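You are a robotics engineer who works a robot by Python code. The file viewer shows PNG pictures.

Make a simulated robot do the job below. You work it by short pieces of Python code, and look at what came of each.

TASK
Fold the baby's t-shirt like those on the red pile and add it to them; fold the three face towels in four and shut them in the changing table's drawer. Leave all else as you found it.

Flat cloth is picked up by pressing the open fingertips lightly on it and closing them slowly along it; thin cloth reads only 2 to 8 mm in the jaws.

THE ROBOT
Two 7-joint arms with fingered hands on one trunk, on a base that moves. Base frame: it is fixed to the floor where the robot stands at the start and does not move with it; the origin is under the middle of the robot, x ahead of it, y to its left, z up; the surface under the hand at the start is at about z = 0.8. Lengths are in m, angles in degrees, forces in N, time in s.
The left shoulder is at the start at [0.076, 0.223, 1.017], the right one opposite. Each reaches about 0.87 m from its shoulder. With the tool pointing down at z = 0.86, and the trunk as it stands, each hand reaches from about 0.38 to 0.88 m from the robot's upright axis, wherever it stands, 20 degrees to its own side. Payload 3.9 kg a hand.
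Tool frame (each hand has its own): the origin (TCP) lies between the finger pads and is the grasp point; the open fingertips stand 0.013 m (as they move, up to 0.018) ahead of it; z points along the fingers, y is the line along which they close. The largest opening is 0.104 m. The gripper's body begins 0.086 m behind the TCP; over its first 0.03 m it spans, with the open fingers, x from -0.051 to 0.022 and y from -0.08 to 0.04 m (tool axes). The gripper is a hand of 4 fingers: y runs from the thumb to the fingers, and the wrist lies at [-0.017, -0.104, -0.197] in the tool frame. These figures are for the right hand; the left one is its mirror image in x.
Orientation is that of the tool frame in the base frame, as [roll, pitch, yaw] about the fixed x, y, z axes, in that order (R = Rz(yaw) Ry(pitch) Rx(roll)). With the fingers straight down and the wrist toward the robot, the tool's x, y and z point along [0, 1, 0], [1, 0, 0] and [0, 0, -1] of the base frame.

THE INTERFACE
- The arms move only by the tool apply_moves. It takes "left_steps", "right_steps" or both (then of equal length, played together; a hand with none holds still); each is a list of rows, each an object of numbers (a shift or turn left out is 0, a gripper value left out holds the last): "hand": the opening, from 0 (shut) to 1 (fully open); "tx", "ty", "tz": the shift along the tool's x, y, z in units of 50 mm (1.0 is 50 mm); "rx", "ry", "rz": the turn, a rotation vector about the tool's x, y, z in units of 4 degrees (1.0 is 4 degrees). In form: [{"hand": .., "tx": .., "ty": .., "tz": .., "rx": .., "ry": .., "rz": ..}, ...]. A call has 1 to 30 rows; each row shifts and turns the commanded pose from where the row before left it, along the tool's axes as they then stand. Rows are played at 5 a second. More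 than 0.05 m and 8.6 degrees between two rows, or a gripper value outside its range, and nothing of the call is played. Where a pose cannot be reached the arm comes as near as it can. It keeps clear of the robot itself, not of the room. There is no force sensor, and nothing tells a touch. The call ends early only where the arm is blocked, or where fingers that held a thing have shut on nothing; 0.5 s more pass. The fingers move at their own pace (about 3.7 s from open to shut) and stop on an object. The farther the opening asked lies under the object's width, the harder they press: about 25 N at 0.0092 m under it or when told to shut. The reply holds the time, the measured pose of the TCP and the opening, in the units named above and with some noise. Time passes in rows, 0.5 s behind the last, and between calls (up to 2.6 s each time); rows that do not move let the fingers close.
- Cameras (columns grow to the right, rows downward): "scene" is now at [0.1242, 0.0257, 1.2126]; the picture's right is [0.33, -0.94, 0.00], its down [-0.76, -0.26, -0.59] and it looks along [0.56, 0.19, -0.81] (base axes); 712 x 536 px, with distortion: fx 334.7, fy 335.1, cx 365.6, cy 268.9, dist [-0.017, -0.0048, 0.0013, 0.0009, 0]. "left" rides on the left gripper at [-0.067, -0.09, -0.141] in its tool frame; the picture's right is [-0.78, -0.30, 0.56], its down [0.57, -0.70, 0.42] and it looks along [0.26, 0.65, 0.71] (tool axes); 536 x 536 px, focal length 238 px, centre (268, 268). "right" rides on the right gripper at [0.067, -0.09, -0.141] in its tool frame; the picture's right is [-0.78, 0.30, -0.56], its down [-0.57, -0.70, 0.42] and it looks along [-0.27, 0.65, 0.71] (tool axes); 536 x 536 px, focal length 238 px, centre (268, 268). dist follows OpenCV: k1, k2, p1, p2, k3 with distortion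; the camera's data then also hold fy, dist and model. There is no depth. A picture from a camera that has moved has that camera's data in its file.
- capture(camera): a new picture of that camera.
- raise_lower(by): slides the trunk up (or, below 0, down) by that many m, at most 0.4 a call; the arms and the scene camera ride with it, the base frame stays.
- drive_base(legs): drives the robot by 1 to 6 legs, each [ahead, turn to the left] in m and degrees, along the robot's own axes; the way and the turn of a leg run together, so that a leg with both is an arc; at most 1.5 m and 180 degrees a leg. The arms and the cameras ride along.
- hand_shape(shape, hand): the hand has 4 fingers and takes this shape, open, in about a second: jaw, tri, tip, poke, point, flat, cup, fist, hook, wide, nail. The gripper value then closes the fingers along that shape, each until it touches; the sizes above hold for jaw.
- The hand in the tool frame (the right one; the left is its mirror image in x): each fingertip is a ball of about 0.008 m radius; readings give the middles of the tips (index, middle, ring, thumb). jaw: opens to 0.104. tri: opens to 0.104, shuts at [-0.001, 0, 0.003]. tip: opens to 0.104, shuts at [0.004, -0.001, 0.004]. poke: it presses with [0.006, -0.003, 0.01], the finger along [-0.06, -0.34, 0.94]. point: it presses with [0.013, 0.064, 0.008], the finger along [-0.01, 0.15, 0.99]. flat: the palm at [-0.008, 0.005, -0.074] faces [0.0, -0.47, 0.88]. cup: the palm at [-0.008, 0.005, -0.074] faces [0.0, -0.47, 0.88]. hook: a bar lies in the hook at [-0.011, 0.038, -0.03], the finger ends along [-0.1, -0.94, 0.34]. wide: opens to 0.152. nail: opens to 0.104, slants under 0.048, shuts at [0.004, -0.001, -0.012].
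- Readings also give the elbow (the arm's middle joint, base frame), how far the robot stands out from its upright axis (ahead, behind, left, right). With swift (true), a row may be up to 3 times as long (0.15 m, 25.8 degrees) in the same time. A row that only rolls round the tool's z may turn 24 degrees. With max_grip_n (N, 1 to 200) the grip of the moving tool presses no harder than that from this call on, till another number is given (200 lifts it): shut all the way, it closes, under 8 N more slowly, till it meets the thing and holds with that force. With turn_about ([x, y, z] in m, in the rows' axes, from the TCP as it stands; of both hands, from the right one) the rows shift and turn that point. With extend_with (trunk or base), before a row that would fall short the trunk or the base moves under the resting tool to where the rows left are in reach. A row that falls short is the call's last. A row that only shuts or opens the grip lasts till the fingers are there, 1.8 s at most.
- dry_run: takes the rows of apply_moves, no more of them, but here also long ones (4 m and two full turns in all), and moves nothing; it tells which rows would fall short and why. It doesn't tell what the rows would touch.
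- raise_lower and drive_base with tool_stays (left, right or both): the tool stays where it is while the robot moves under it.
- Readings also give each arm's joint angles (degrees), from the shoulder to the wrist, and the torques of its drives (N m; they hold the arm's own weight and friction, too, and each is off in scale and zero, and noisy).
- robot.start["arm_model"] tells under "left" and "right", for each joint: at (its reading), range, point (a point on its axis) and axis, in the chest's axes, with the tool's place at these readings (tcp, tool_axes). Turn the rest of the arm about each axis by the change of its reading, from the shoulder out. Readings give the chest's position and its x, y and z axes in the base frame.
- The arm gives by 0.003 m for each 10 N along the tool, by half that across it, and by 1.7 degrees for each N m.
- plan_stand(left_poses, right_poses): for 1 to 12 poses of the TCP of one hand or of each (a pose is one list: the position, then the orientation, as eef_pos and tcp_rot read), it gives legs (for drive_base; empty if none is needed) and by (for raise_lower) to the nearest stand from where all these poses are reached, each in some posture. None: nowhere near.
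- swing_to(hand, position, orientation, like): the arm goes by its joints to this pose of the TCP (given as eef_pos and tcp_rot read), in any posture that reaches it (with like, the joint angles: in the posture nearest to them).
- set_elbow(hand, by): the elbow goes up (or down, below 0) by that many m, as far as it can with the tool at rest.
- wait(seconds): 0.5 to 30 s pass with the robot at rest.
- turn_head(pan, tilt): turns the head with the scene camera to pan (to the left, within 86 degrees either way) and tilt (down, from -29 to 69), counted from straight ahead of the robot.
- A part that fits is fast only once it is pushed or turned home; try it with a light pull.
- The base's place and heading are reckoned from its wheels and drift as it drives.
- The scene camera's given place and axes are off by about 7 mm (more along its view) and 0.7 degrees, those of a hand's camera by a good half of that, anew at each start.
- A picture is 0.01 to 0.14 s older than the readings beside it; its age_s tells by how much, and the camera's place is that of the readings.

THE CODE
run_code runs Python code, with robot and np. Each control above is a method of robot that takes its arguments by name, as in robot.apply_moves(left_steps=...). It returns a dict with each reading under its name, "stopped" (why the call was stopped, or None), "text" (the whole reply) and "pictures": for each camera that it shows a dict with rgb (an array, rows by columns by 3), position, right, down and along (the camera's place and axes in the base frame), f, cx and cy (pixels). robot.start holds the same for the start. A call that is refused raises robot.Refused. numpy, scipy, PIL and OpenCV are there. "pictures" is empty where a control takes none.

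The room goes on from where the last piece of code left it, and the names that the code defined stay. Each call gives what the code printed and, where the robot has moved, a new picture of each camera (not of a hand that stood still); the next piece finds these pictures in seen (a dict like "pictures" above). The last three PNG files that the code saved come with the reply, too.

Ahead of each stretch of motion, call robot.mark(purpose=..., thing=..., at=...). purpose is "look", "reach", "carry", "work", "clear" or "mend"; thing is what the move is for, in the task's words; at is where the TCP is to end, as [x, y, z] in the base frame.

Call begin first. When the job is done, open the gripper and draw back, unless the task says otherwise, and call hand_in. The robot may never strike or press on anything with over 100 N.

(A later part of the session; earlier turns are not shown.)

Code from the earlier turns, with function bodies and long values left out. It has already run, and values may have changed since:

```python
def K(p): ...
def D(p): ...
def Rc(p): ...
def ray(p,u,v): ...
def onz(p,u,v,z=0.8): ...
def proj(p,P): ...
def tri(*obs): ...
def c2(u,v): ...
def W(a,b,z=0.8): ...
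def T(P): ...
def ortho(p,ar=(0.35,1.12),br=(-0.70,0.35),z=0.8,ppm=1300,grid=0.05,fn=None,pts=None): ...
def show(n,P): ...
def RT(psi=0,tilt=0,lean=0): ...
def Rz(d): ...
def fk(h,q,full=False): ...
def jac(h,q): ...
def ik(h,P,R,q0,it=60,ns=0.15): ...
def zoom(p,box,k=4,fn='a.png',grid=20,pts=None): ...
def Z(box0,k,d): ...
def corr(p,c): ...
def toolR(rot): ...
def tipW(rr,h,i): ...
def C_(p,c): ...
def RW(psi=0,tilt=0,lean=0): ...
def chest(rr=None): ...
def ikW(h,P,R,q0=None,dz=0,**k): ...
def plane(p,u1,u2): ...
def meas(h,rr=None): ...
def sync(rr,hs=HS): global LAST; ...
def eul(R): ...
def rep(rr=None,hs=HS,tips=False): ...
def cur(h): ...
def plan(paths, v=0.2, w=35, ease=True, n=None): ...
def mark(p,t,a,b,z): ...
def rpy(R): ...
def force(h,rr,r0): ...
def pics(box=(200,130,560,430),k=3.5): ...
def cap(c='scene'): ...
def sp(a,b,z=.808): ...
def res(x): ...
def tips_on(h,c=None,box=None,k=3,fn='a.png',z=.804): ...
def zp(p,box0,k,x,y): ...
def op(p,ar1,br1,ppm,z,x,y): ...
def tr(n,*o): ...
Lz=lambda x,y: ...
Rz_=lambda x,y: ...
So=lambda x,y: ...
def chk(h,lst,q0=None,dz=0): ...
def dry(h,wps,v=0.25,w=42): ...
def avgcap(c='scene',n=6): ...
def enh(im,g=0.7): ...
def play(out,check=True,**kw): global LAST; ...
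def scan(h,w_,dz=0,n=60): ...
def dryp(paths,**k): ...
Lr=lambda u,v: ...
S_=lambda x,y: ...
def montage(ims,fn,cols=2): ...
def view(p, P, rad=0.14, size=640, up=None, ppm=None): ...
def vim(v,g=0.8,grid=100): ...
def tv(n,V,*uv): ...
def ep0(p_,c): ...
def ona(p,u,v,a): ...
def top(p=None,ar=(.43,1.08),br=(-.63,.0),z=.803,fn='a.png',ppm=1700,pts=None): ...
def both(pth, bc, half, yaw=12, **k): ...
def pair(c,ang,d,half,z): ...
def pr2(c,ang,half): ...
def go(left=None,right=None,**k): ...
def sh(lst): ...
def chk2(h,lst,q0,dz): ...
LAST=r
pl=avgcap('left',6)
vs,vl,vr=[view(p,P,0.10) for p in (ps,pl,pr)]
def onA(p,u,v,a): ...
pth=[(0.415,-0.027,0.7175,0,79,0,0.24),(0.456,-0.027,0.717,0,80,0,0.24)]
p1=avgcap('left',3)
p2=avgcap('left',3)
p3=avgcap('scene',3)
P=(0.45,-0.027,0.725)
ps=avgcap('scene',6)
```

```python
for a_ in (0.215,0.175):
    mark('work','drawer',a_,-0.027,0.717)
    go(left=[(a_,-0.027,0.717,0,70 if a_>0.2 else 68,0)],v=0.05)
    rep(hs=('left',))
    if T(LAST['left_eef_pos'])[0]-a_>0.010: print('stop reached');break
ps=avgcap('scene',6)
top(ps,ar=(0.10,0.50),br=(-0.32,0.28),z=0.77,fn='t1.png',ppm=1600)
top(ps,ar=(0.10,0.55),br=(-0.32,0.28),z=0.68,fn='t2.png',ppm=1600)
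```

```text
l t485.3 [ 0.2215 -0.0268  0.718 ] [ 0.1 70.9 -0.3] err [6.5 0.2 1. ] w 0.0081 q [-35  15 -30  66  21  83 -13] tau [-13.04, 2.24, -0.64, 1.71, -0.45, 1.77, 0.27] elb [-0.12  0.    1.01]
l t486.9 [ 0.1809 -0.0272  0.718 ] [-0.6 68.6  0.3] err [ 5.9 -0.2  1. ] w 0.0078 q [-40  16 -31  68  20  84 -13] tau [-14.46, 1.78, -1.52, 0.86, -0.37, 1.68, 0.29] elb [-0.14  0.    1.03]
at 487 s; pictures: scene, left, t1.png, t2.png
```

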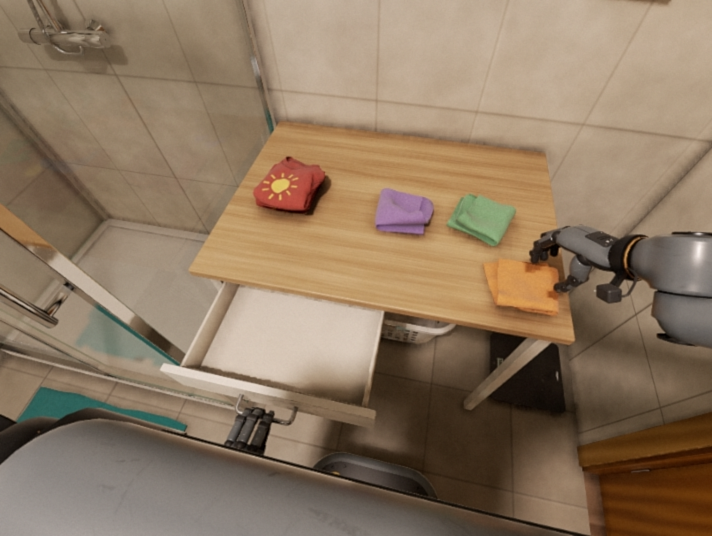

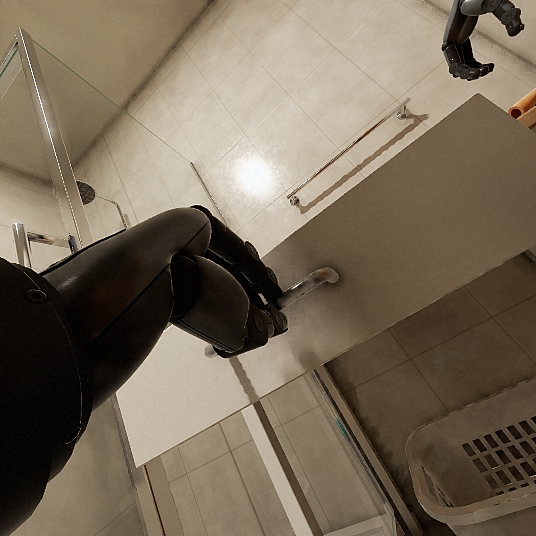

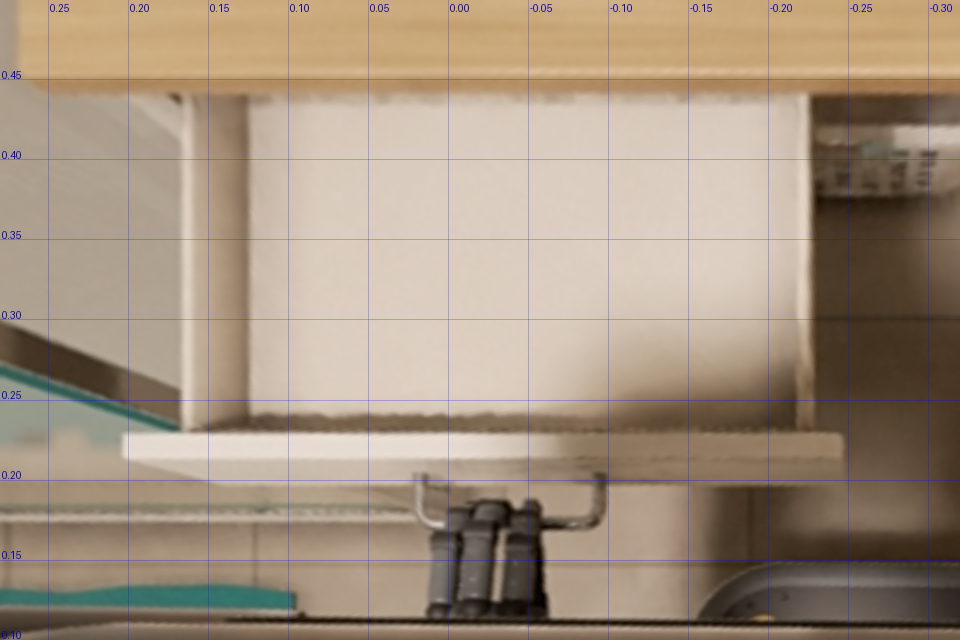

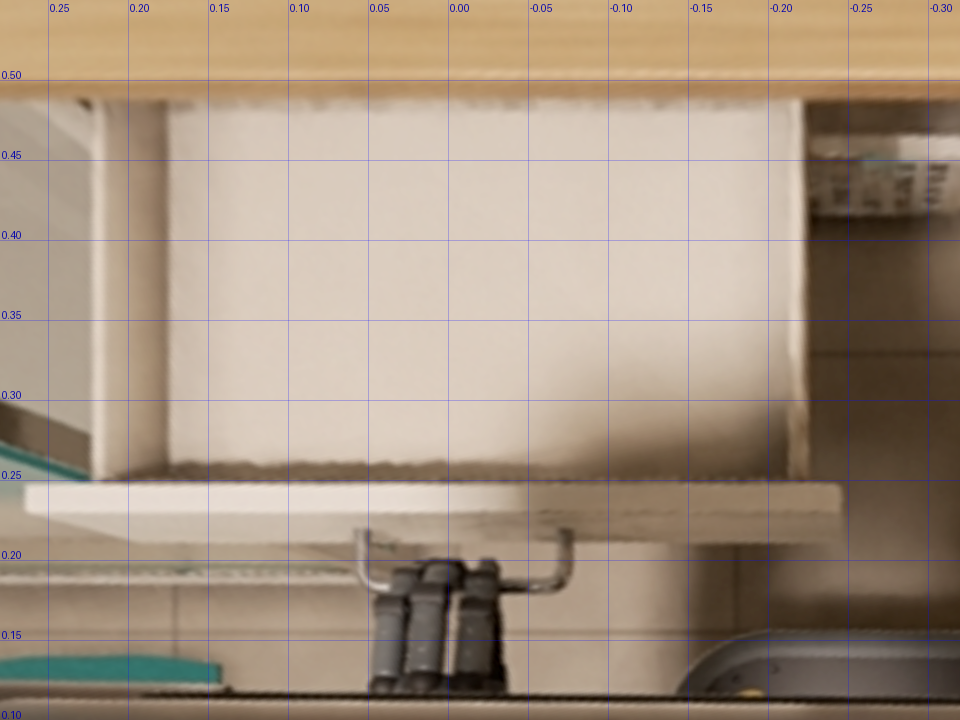

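```python
pr=avgcap('right',4)
top(pr,ar=(0.44,0.66),br=(-0.63,-0.40),z=0.812,fn='t1.png',ppm=2500)
Rp=[(0.503,-0.522,0.875,4,12,0,0.55),(0.505,-0.522,0.8165,0,12,0,0.55)]
Lp=[(0.179,-0.027,0.7175,0,68,0),(0.180,-0.027,0.7175,0,68,0)]
chk('right',Rp,q0=np.array(LAST['right_joint angles']))
mark('reach','orange face towel',*Rp[-1][:3])
go(left=Lp,right=Rp,v=0.09)
rep()
p1=avgcap('right',3);p0=avgcap('scene',3)
P=(0.505,-0.522,0.82)
montage([vim(view(p,P,0.09)) for p in (p1,p0)],'m.png',cols=2)
```

```text
r (0.503, -0.522, 0.875, 4, 12, 0, 0.55) [ 31.  78. -73. 117.  -4. -39.  95.] 0.0 27 elb [ 0.13 -0.76  1.2 ] wr [ 0.36 -0.55  1.05]
r (0.505, -0.522, 0.8165, 0, 12, 0, 0.55) [ 18.  65. -62. 107. -10. -41.  90.] 0.0 37 elb [ 0.12 -0.74  1.13] wr [ 0.36 -0.54  0.99]
l t489.2 [ 0.1818 -0.0267  0.7179] [-0.1 68.5 -0.3] err [1.8 0.3 0.4] w 0.0078 q [-40  16 -31  68  20  83 -13] tau [-9.79, 1.32, 0.17, 3.21, -0.62, 1.69, 0.24] elb [-0.14  0.    1.03]
r t489.2 [ 0.5032 -0.5215  0.8217] [-0.1 12.   0.2] err [-1.8  0.5  5.2] w 0.0558 q [ 45  73 -94 108 -14 -41 114] tau [10.27, 5.13, 6.08, 1.97, -0.23, 0.07, 0.06] elb [ 0.17 -0.75  1.2 ]
at 489 s; pictures: scene, right, t1.png, m.png
```

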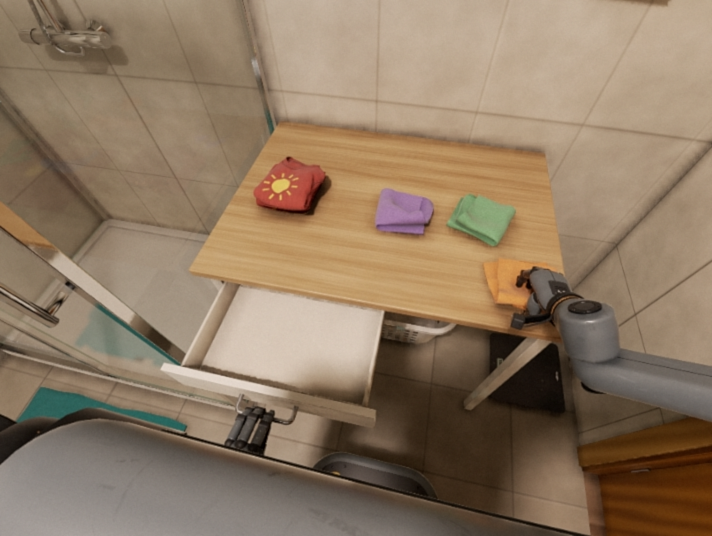

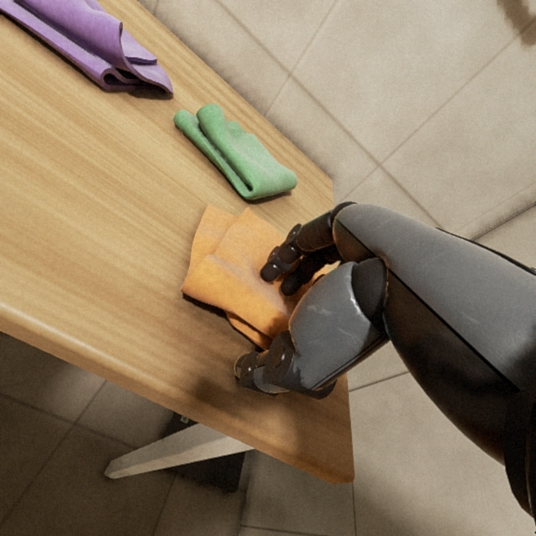

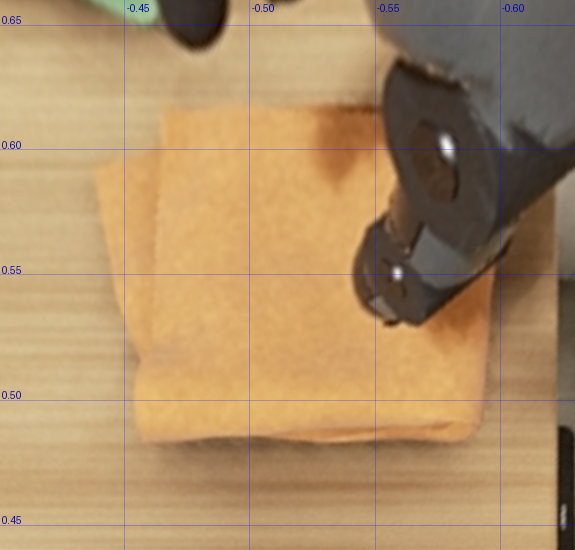

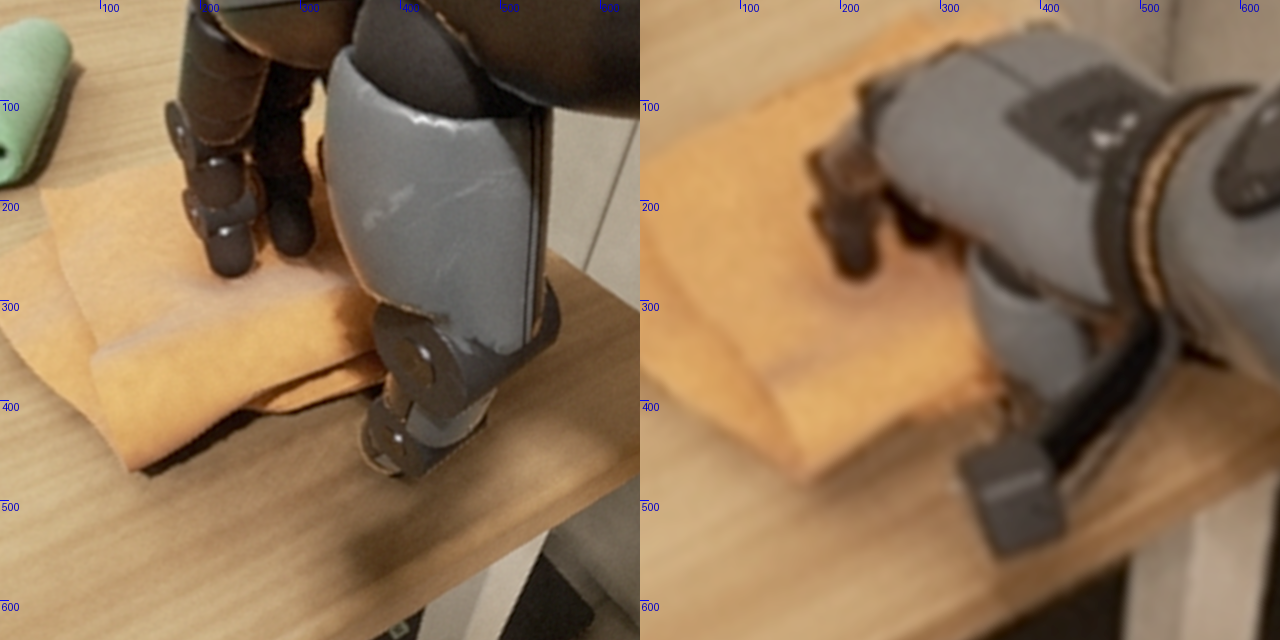

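```python
go(right=[(0.505,-0.522,0.8165,0,16,0,0.45),(0.508,-0.522,0.8135,0,16,0,0.0)],n=10,ease=False,max_grip_n=20)
rep(hs=('right',))
p1=avgcap('right',3)
mark('carry','orange face towel',0.50,-0.50,0.885)
go(right=[(0.505,-0.515,0.875,2,18,0)],v=0.08)
rep(hs=('right',))
p2=avgcap('right',3);p3=avgcap('scene',3)
P=(0.52,-0.52,0.84)
montage([vim(view(p,P,0.10)) for p in (p1,p2,p3)],'m.png',cols=3)
```

```text
r t493.0 [ 0.5064 -0.5217  0.8192] [ 0.  16.6 -0.2] err [-1.6  0.3  5.7] w 0.018 q [ 41  72 -92 105 -23 -42 119] tau [8.71, 5.28, 5.07, 2.28, 0.14, 0.28, 0.12] elb [ 0.17 -0.75  1.19]
r t494.3 [ 0.5025 -0.5142  0.8764] [ 1.9 18.1  0.1] err [-2.5  0.8  1.4] w 0.0174 q [ 45  79 -92 116 -20 -43 116] tau [13.53, 5.6, 10.94, 2.71, -0.9, -0.34, 0.12] elb [ 0.16 -0.76  1.22]
at 495 s; pictures: scene, right, m.png
```

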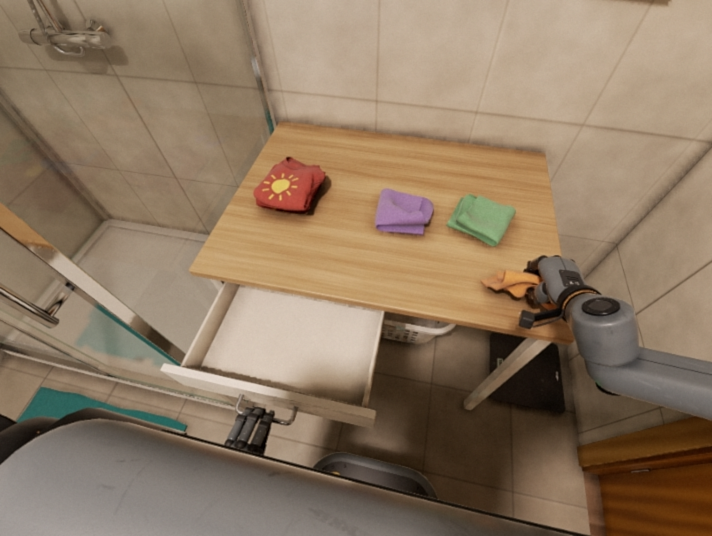

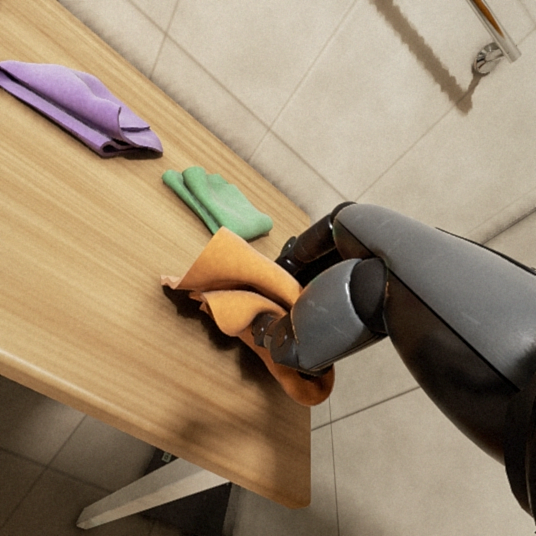

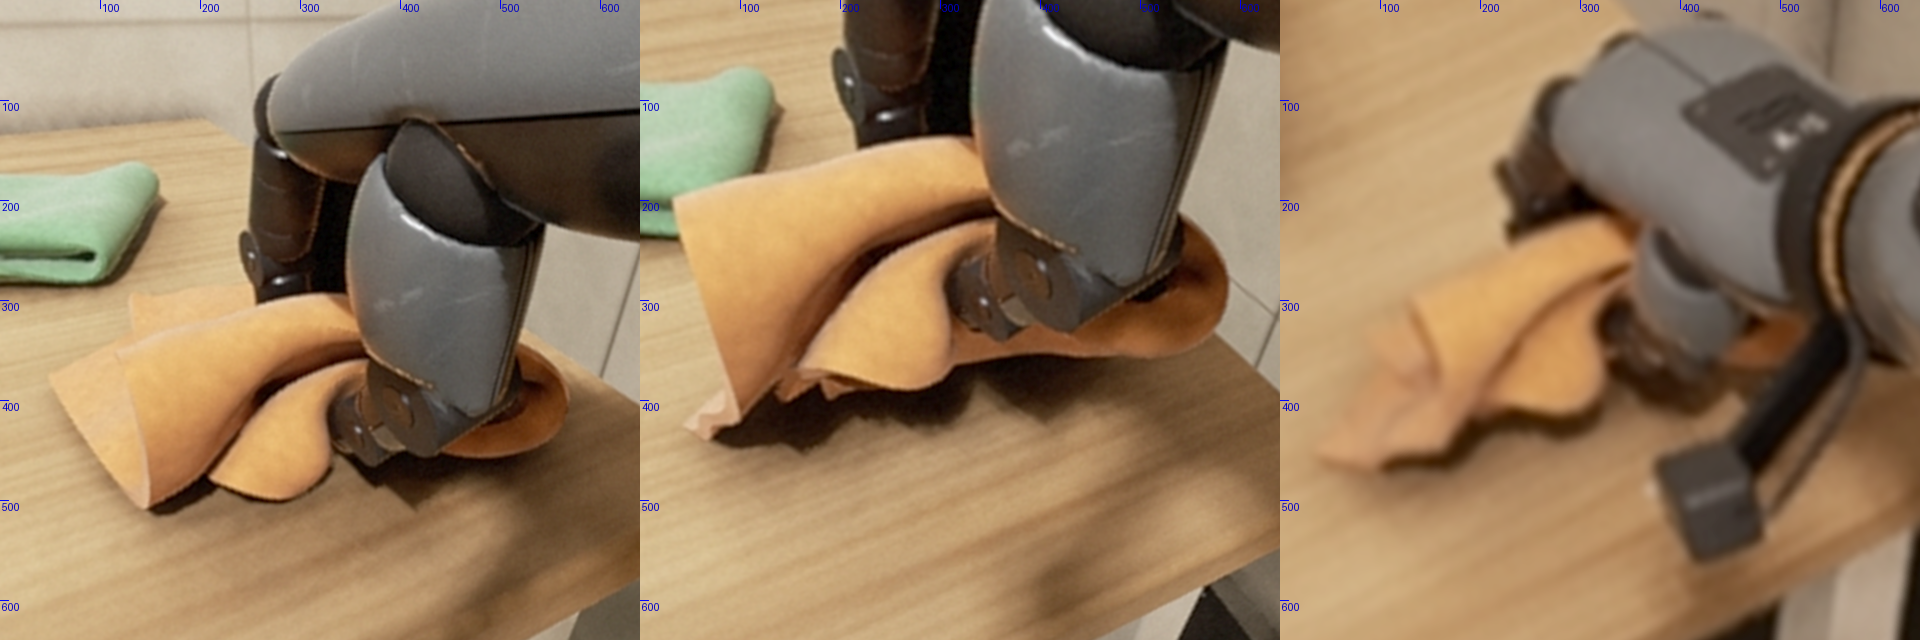

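```python
Rp=[(0.495,-0.49,0.945,4,14,0),(0.43,-0.33,0.95,4,12,0),(0.375,-0.135,0.93,2,10,0)]
chk('right',Rp,q0=np.array(LAST['right_joint angles']))
mark('carry','orange face towel',*Rp[-1][:3])
go(right=Rp,v=0.18)
rep(hs=('right',))
ps=avgcap('scene',3);pr=avgcap('right',3);pl=avgcap('left',3)
P=(0.385,-0.135,0.88)
montage([vim(view(p,P,0.12)) for p in (ps,pr,pl)],'m.png',cols=3)
```

```text
r (0.495, -0.49, 0.945, 4, 14, 0) [ 39.  84. -75. 128.   2. -47.  94.] 0.0 16 elb [ 0.14 -0.77  1.23] wr [ 0.35 -0.52  1.11]
r (0.43, -0.33, 0.95, 4, 12, 0) [ 31.  51. -69. 133.  -3. -82.  82.] 0.0 11 elb [ 0.18 -0.69  1.09] wr [ 0.29 -0.36  1.12]
r (0.375, -0.135, 0.93, 2, 10, 0) [ 26.   4. -74. 106. -21. -97.  76.] 0.0 18 elb [ 0.17 -0.48  1.  ] wr [ 0.24 -0.16  1.11]
r t498.0 [ 0.3732 -0.1346  0.9313] [ 2.2 10.1 -0.2] err [-1.8  0.4  1.3] w 0.015 q [  63   16  -94  113   13 -100  110] tau [14.33, -0.63, 11.92, 4.38, -2.04, -0.24, 0.24] elb [ 0.31 -0.5   1.13]
at 499 s; pictures: scene, right, m.png
```

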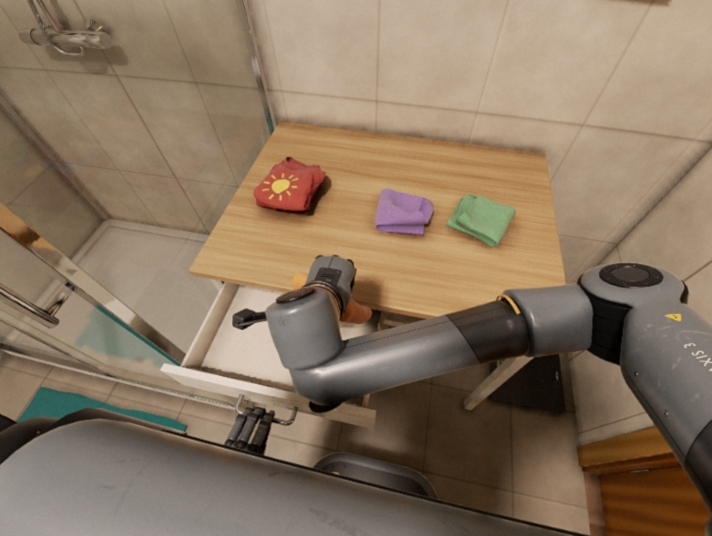

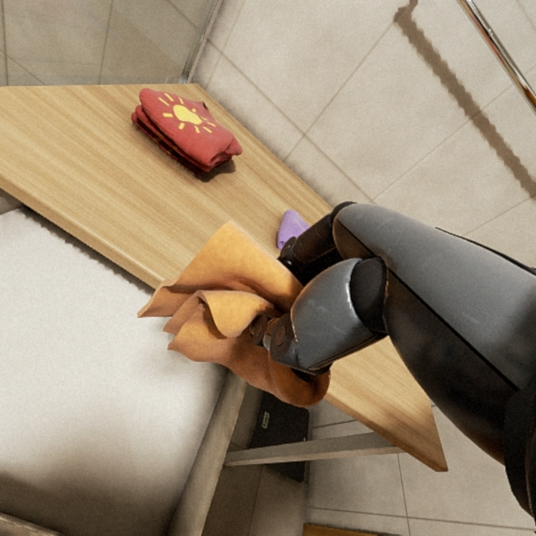

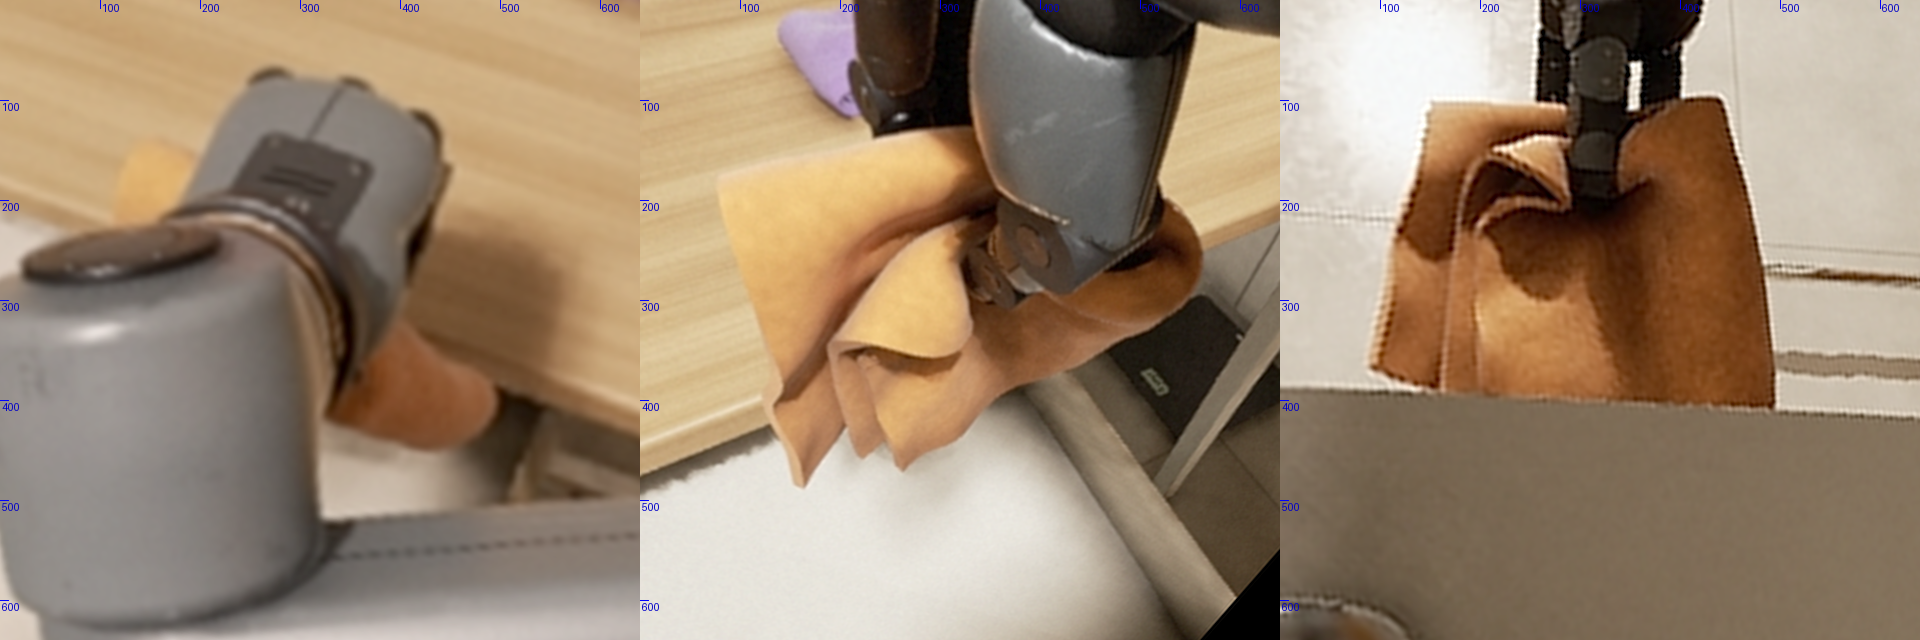

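```python
qr=np.array(LAST['right_joint angles'])
A=[(0.345,-0.165,0.87,45,5,0),(0.325,-0.185,0.805,88,2,0),(0.325,-0.165,0.765,90,-6,0),(0.325,-0.12,0.725,90,-18,0),(0.325,-0.095,0.708,90,-26,0),(0.325,-0.04,0.71,90,0,0)]
chk('right',A,q0=qr);dryp({'right':A[:5]},v=0.1)
print()
q=chk('right',[(0.668,-0.225,0.816,0,12,0),(0.668,-0.225,0.816,0,12,8),(0.55,-0.12,0.94,0,12,15),(0.38,0.01,0.90,0,10,18),(0.38,0.01,0.80,0,10,15),(0.30,0.01,0.70,0,10,12),(0.415,0.01,0.70,0,30,12)],q0=np.array([45,10,-70,60,0,-60,80.]))
print()
q=chk('right',[(0.33,0.06,0.80,90,10,0),(0.33,-0.045,0.70,90,15,0)],q0=np.array([50,10,-70,60,30,-60,0.]))
P=(0.385,-0.135,0.88)
vs,vr,vl=[view(p,P,0.12) for p in (ps,pr,pl)]
for nm,uv in [('top left',(152,102)),('top right',(437,98)),('bot left',(90,370)),('right low',(495,405))]: print(nm,onA(vl,*uv,0.385).round(3))
```

```text
r (0.345, -0.165, 0.87, 45, 5, 0) [ 48.  35. -91. 120.   6. -59.  69.] 0.0 24 elb [ 0.26 -0.61  1.1 ] wr [ 0.27 -0.26  1.06]
r (0.325, -0.185, 0.805, 88, 2, 0) [ 56.  39. -97. 112.  43. -29.  13.] 0.0 32 elb [ 0.28 -0.61  1.14] wr [ 0.34 -0.3   1.  ]
r (0.325, -0.165, 0.765, 90, -6, 0) [ 46.  27. -88. 102.  47. -45.  -0.] 0.0 42 elb [ 0.26 -0.57  1.08] wr [ 0.34 -0.25  0.97]
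r (0.325, -0.12, 0.725, 90, -18, 0) [ 45.   8. -86.  82.  45. -57.  -3.] 0.0 31 elb [ 0.25 -0.48  1.05] wr [ 0.34 -0.16  0.94]
r (0.325, -0.095, 0.708, 90, -26, 0) [ 47.  -5. -88.  65.  48. -61.  -4.] 0.0 18 elb [ 0.24 -0.41  1.06] wr [ 0.34 -0.1   0.93]
r (0.325, -0.04, 0.71, 90, 0, 0) [ 39.   1. -83.  70.  47. -38. -13.] 0.0 24 elb [ 0.22 -0.45  1.03] wr [ 0.34 -0.14  0.91]
21 every row is in reach

r (0.668, -0.225, 0.816, 0, 12, 0) [ 51.   6. -70.  48.   1. -48.  82.] 0.0 29 elb [ 0.27 -0.46  1.08] wr [ 0.52 -0.24  0.99]
r (0.668, -0.225, 0.816, 0, 12, 8) [ 48.   9. -66.  52.   1. -41.  83.] 0.0 32 elb [ 0.27 -0.48  1.07] wr [ 0.53 -0.27  0.98]
r (0.55, -0.12, 0.94, 0, 12, 15) [ 44.  11. -65.  88.  -1. -68.  86.] 0.0 34 elb [ 0.26 -0.5   1.06] wr [ 0.41 -0.19  1.1 ]
r (0.38, 0.01, 0.9, 0, 10, 18) [ 38.  -8. -81.  82. -14. -79. 102.] 0.0 15 elb [ 0.2  -0.41  1.03] wr [ 0.25 -0.07  1.06]
r (0.38, 0.01, 0.8, 0, 10, 15) [ 32. -13. -85.  63. -20. -67. 107.] 0.0 10 elb [ 0.17 -0.39  1.02] wr [ 0.24 -0.06  0.96]
r (0.3, 0.01, 0.7, 0, 10, 12) [ 17. -22. -90.  39. -37. -60. 118.] 0.0 1 elb [ 0.1  -0.36  1.01] wr [ 0.16 -0.05  0.87]
r (0.415, 0.01, 0.7, 0, 30, 12) [  36.  -23. -147.   12.    7.  -56.  147.] 0.203 0 elb [ 0.15 -0.36  1.02] wr [ 0.28 -0.15  0.78]

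r (0.33, 0.06, 0.8, 90, 10, 0) [ 49.  -7. -83.  67.  52. -32.  -7.] 0.0 16 elb [ 0.24 -0.4   1.07] wr [ 0.35 -0.08  0.98]
r (0.33, -0.045, 0.7, 90, 15, 0) [ 37.   7. -84.  71.  64. -20. -30.] 0.0 30 elb [ 0.22 -0.48  1.03] wr [ 0.35 -0.2   0.86]
top left [ 0.385 -0.066  0.977]
top right [ 0.385 -0.185  0.99 ]
bot left [ 0.385 -0.052  0.855]
right low [ 0.385 -0.2    0.848]
at 499 s; pictures: scene
```

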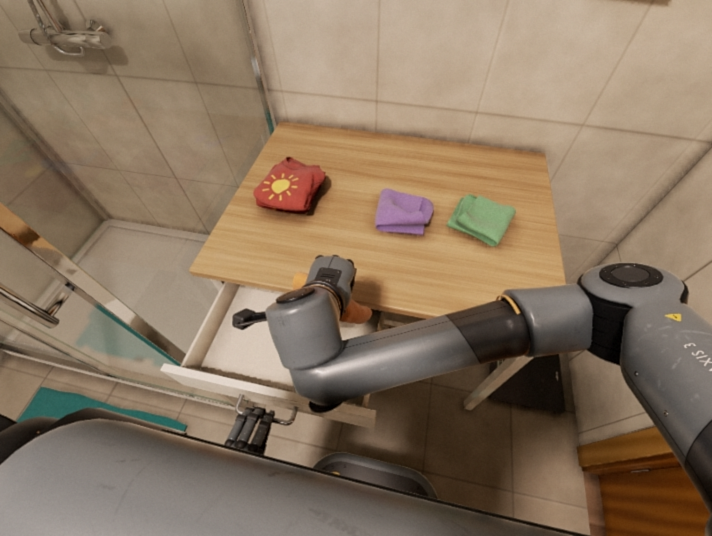

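```python
top(pr,ar=(0.18,0.55),br=(-0.30,0.20),z=0.68,fn='t1.png',ppm=1800)
top(ps,ar=(0.18,0.55),br=(-0.30,0.20),z=0.68,fn='t2.png',ppm=1800)
print(T(pr['position']).round(3),T(ps['position']).round(3))
```

```text
[ 0.261 -0.074  1.051] [ 0.089 -0.256  1.45 ]
at 499 s; pictures: t1.png, t2.png
```

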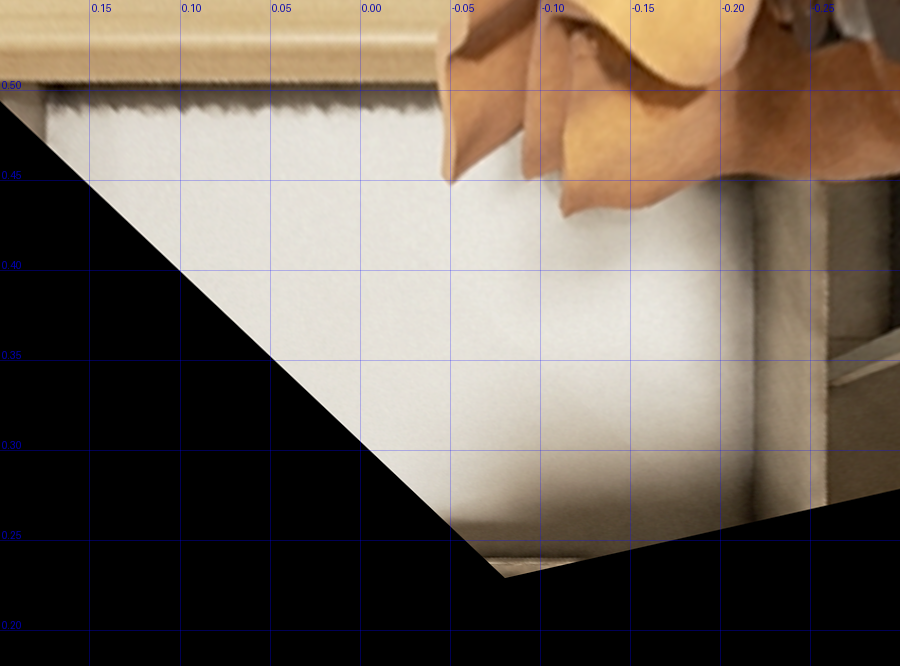

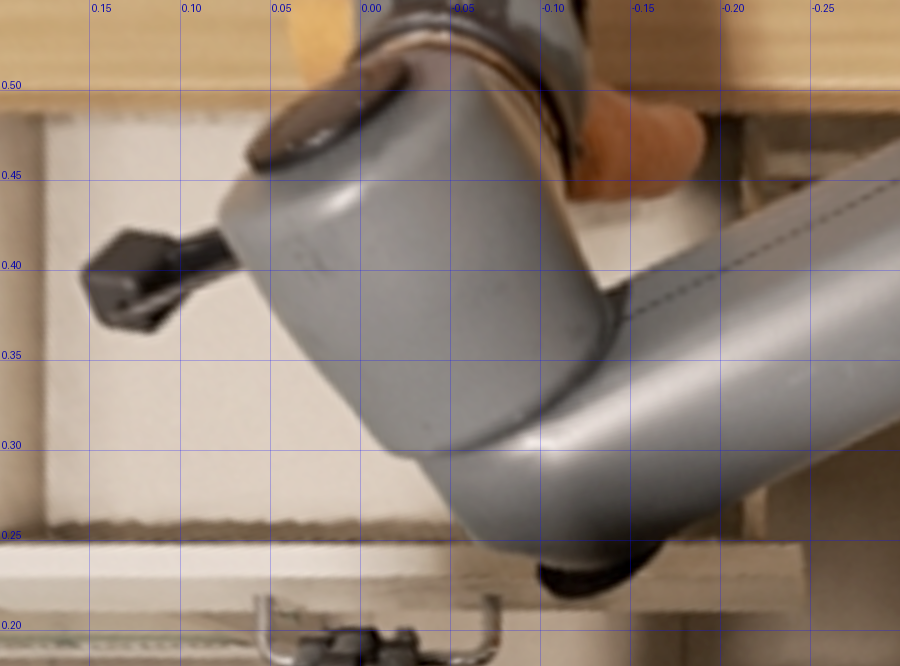

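```python
A=[(0.35,-0.148,0.875,45,6,0),(0.338,-0.158,0.80,88,4,0),(0.338,-0.148,0.768,90,-2,0),(0.338,-0.113,0.735,90,-14,0),(0.338,-0.075,0.713,90,-24,0)]
mark('carry','orange face towel',*A[-1][:3])
go(right=A,v=0.10,w=40)
rep(hs=('right',))
ps=avgcap('scene',3);pr=avgcap('right',3)
P=(0.335,-0.12,0.70)
montage([vim(view(p,P,0.12)) for p in (ps,pr)],'m.png',cols=2)
```

```text
r t504.7 [ 0.3367 -0.0738  0.7144] [ 89.7 -23.9  -0.4] err [-1.3  1.2  1.4] w 0.0129 q [ 57  -7 -96  62  60 -53   0] tau [14.46, -3.26, 9.22, 3.35, -1.12, 0.26, 0.07] elb [ 0.26 -0.4   1.09]
at 508 s; pictures: scene, right, m.png
```

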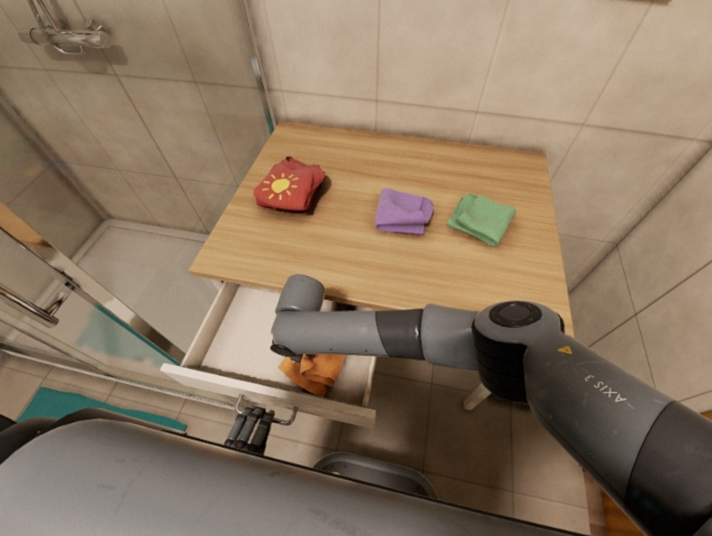

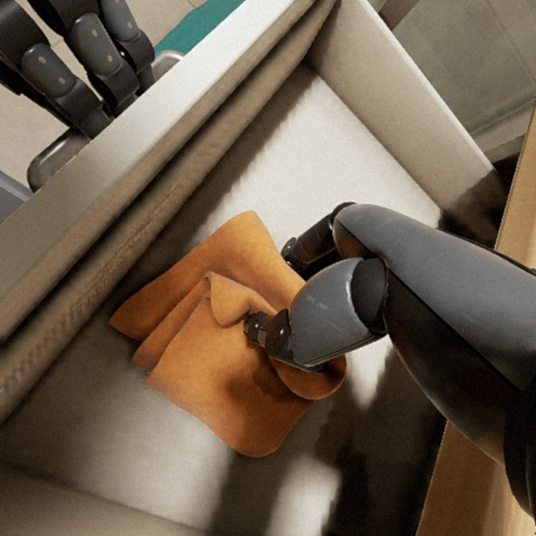

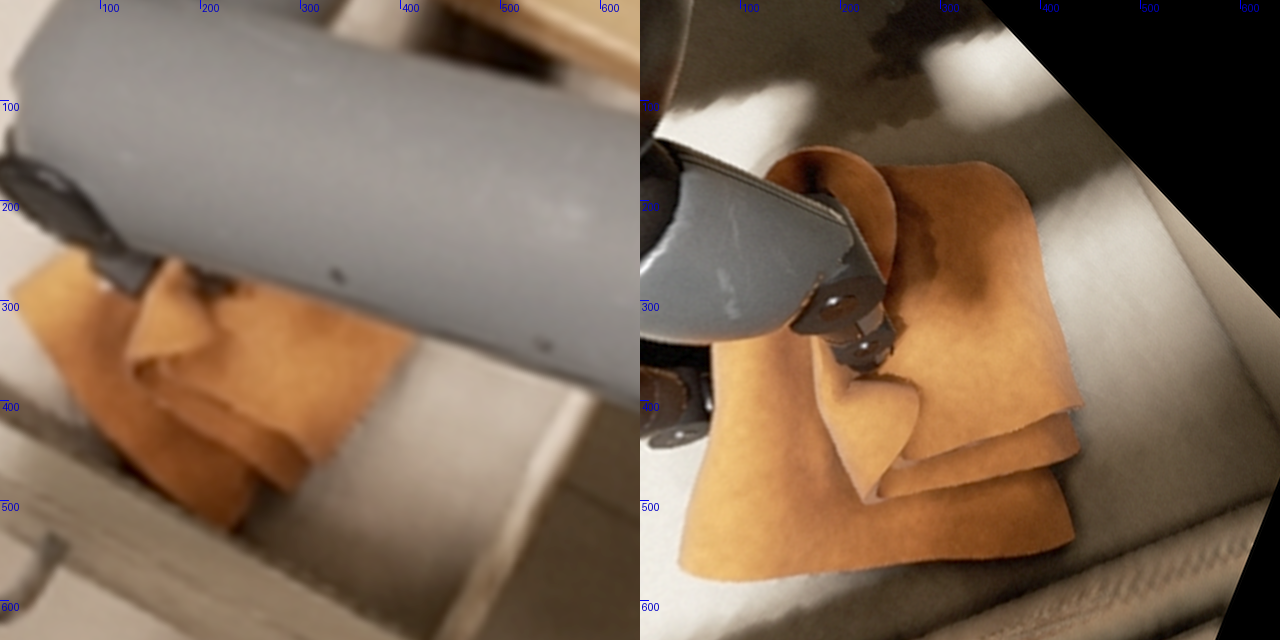

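```python
mark('clear','orange face towel',0.34,-0.10,0.86)
go(right=[(0.338,-0.073,0.714,90,-24,0,0.24)],n=3,ease=False)
A=[(0.336,-0.047,0.716,90,-12,0,0.40),(0.332,-0.008,0.716,90,4,0,0.42),(0.332,0.008,0.74,90,8,0,0.42),(0.335,-0.03,0.81,88,8,0,0.45),(0.36,-0.14,0.88,70,10,0,0.5)]
chk('right',A,q0=np.array(LAST['right_joint angles']))
go(right=A,v=0.10,w=35)
rep(hs=('right',))
ps=avgcap('scene',3);pr=avgcap('right',4)
P=(0.335,-0.10,0.70)
montage([vim(view(p,P,0.12)) for p in (ps,pr)],'m.png',cols=2)
top(pr,ar=(0.22,0.46),br=(-0.23,0.03),z=0.70,fn='t1.png',ppm=2500)
```

```text
r (0.336, -0.047, 0.716, 90, -12, 0, 0.4) [ 48.  -4. -88.  65.  52. -47.  -6.] 0.0 19 elb [ 0.24 -0.42  1.06] wr [ 0.35 -0.11  0.93]
r (0.332, -0.008, 0.716, 90, 4, 0, 0.42) [ 42.  -3. -84.  64.  52. -32. -15.] 0.0 20 elb [ 0.22 -0.43  1.04] wr [ 0.35 -0.13  0.9 ]
r (0.332, 0.008, 0.74, 90, 8, 0, 0.42) [ 42.  -3. -83.  67.  52. -31. -14.] 0.0 20 elb [ 0.23 -0.43  1.04] wr [ 0.35 -0.12  0.92]
r (0.335, -0.03, 0.81, 88, 8, 0, 0.45) [ 41.  10. -78.  89.  44. -41.  -4.] 0.0 33 elb [ 0.24 -0.49  1.04] wr [ 0.35 -0.16  0.99]
r (0.36, -0.14, 0.88, 70, 10, 0, 0.5) [ 30.  29. -68. 116.  28. -50.  14.] 0.0 28 elb [ 0.19 -0.6   1.03] wr [ 0.33 -0.27  1.06]
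r t514.9 [ 0.3581 -0.1408  0.8809] [70.  10.1  0.1] err [-1.9 -0.8  0.9] w 0.0507 q [ 37  33 -75 117  27 -45  22] tau [14.0, -1.4, 10.51, 6.44, -1.23, 0.65, 0.17] elb [ 0.22 -0.61  1.06]
at 515 s; pictures: scene, right, m.png, t1.png
```

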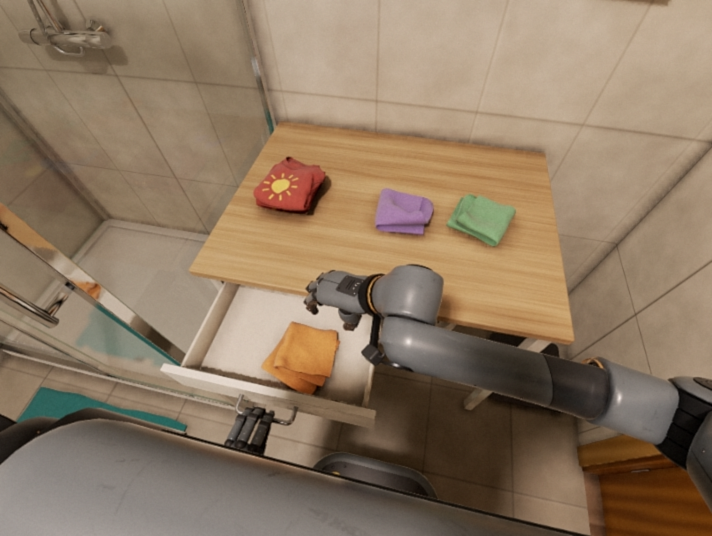

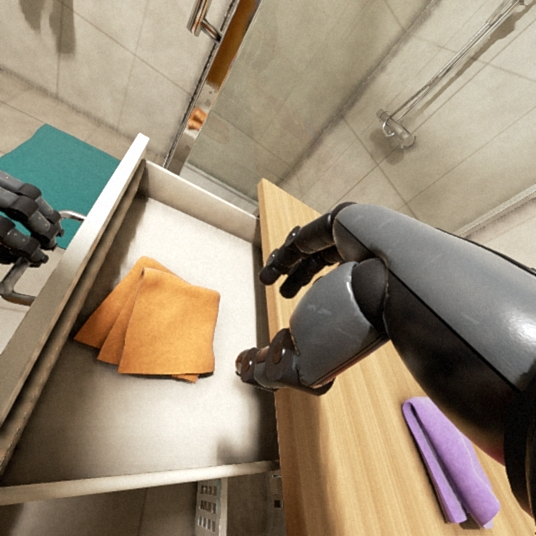

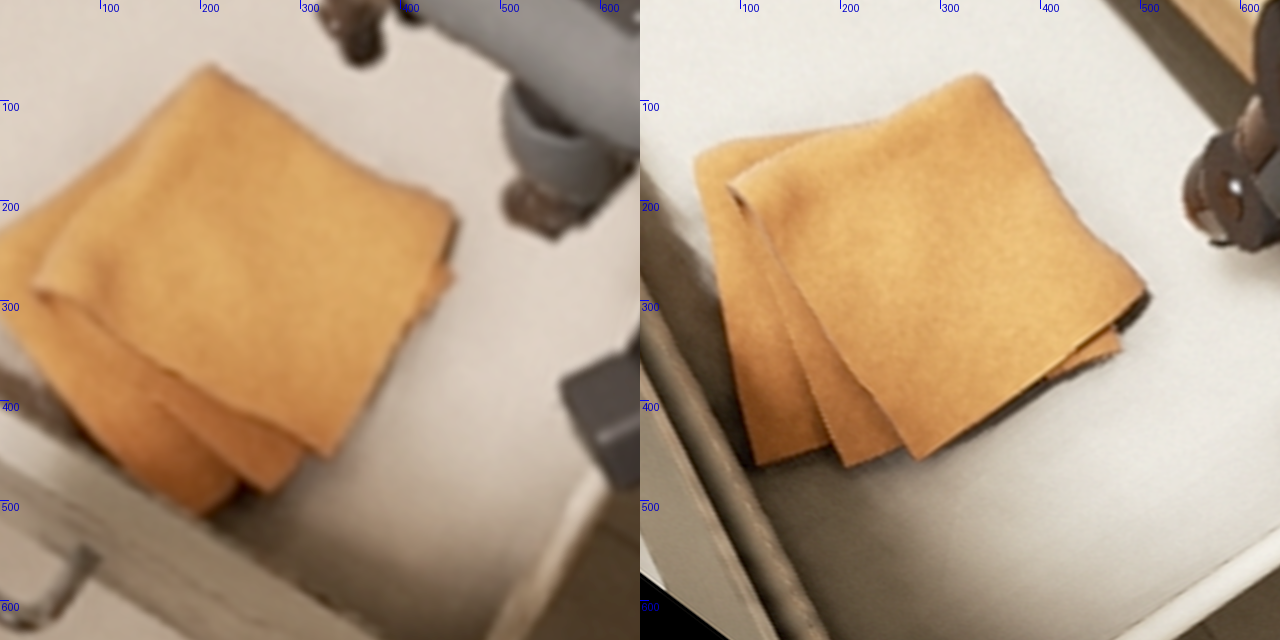

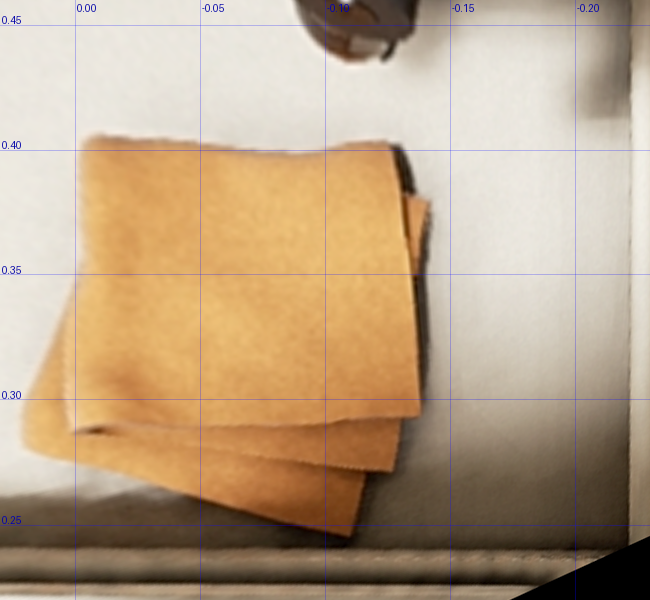

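```python
rep()
ps=avgcap('scene',4)
pr=avgcap('right',4)
pl=avgcap('left',4)
from PIL import Image
Image.fromarray(np.clip(ps['rgb'],0,255).astype(np.uint8)).resize((1424,1072),Image.LANCZOS).save('s.png')
Image.fromarray(np.clip(pr['rgb'],0,255).astype(np.uint8)).resize((1072,1072),Image.LANCZOS).save('r.png')
Image.fromarray(np.clip(pl['rgb'],0,255).astype(np.uint8)).resize((1072,1072),Image.LANCZOS).save('l.png')
```

```text
l t514.9 [ 0.1818 -0.0267  0.7179] [-0.1 68.4 -0.3] err [1.8 0.3 0.4] w 0.0072 q [-40  16 -31  68  20  83 -13] tau [-8.87, 1.32, -0.11, 3.08, -0.6, 1.51, 0.18] elb [-0.14  0.    1.03]
r t514.9 [ 0.3581 -0.1408  0.8809] [70.  10.1  0.1] err [-1.9 -0.8  0.9] w 0.0507 q [ 37  33 -75 117  27 -45  22] tau [14.0, -1.4, 10.51, 6.44, -1.23, 0.65, 0.17] elb [ 0.22 -0.61  1.06]
at 515 s; pictures: s.png, r.png, l.png
```

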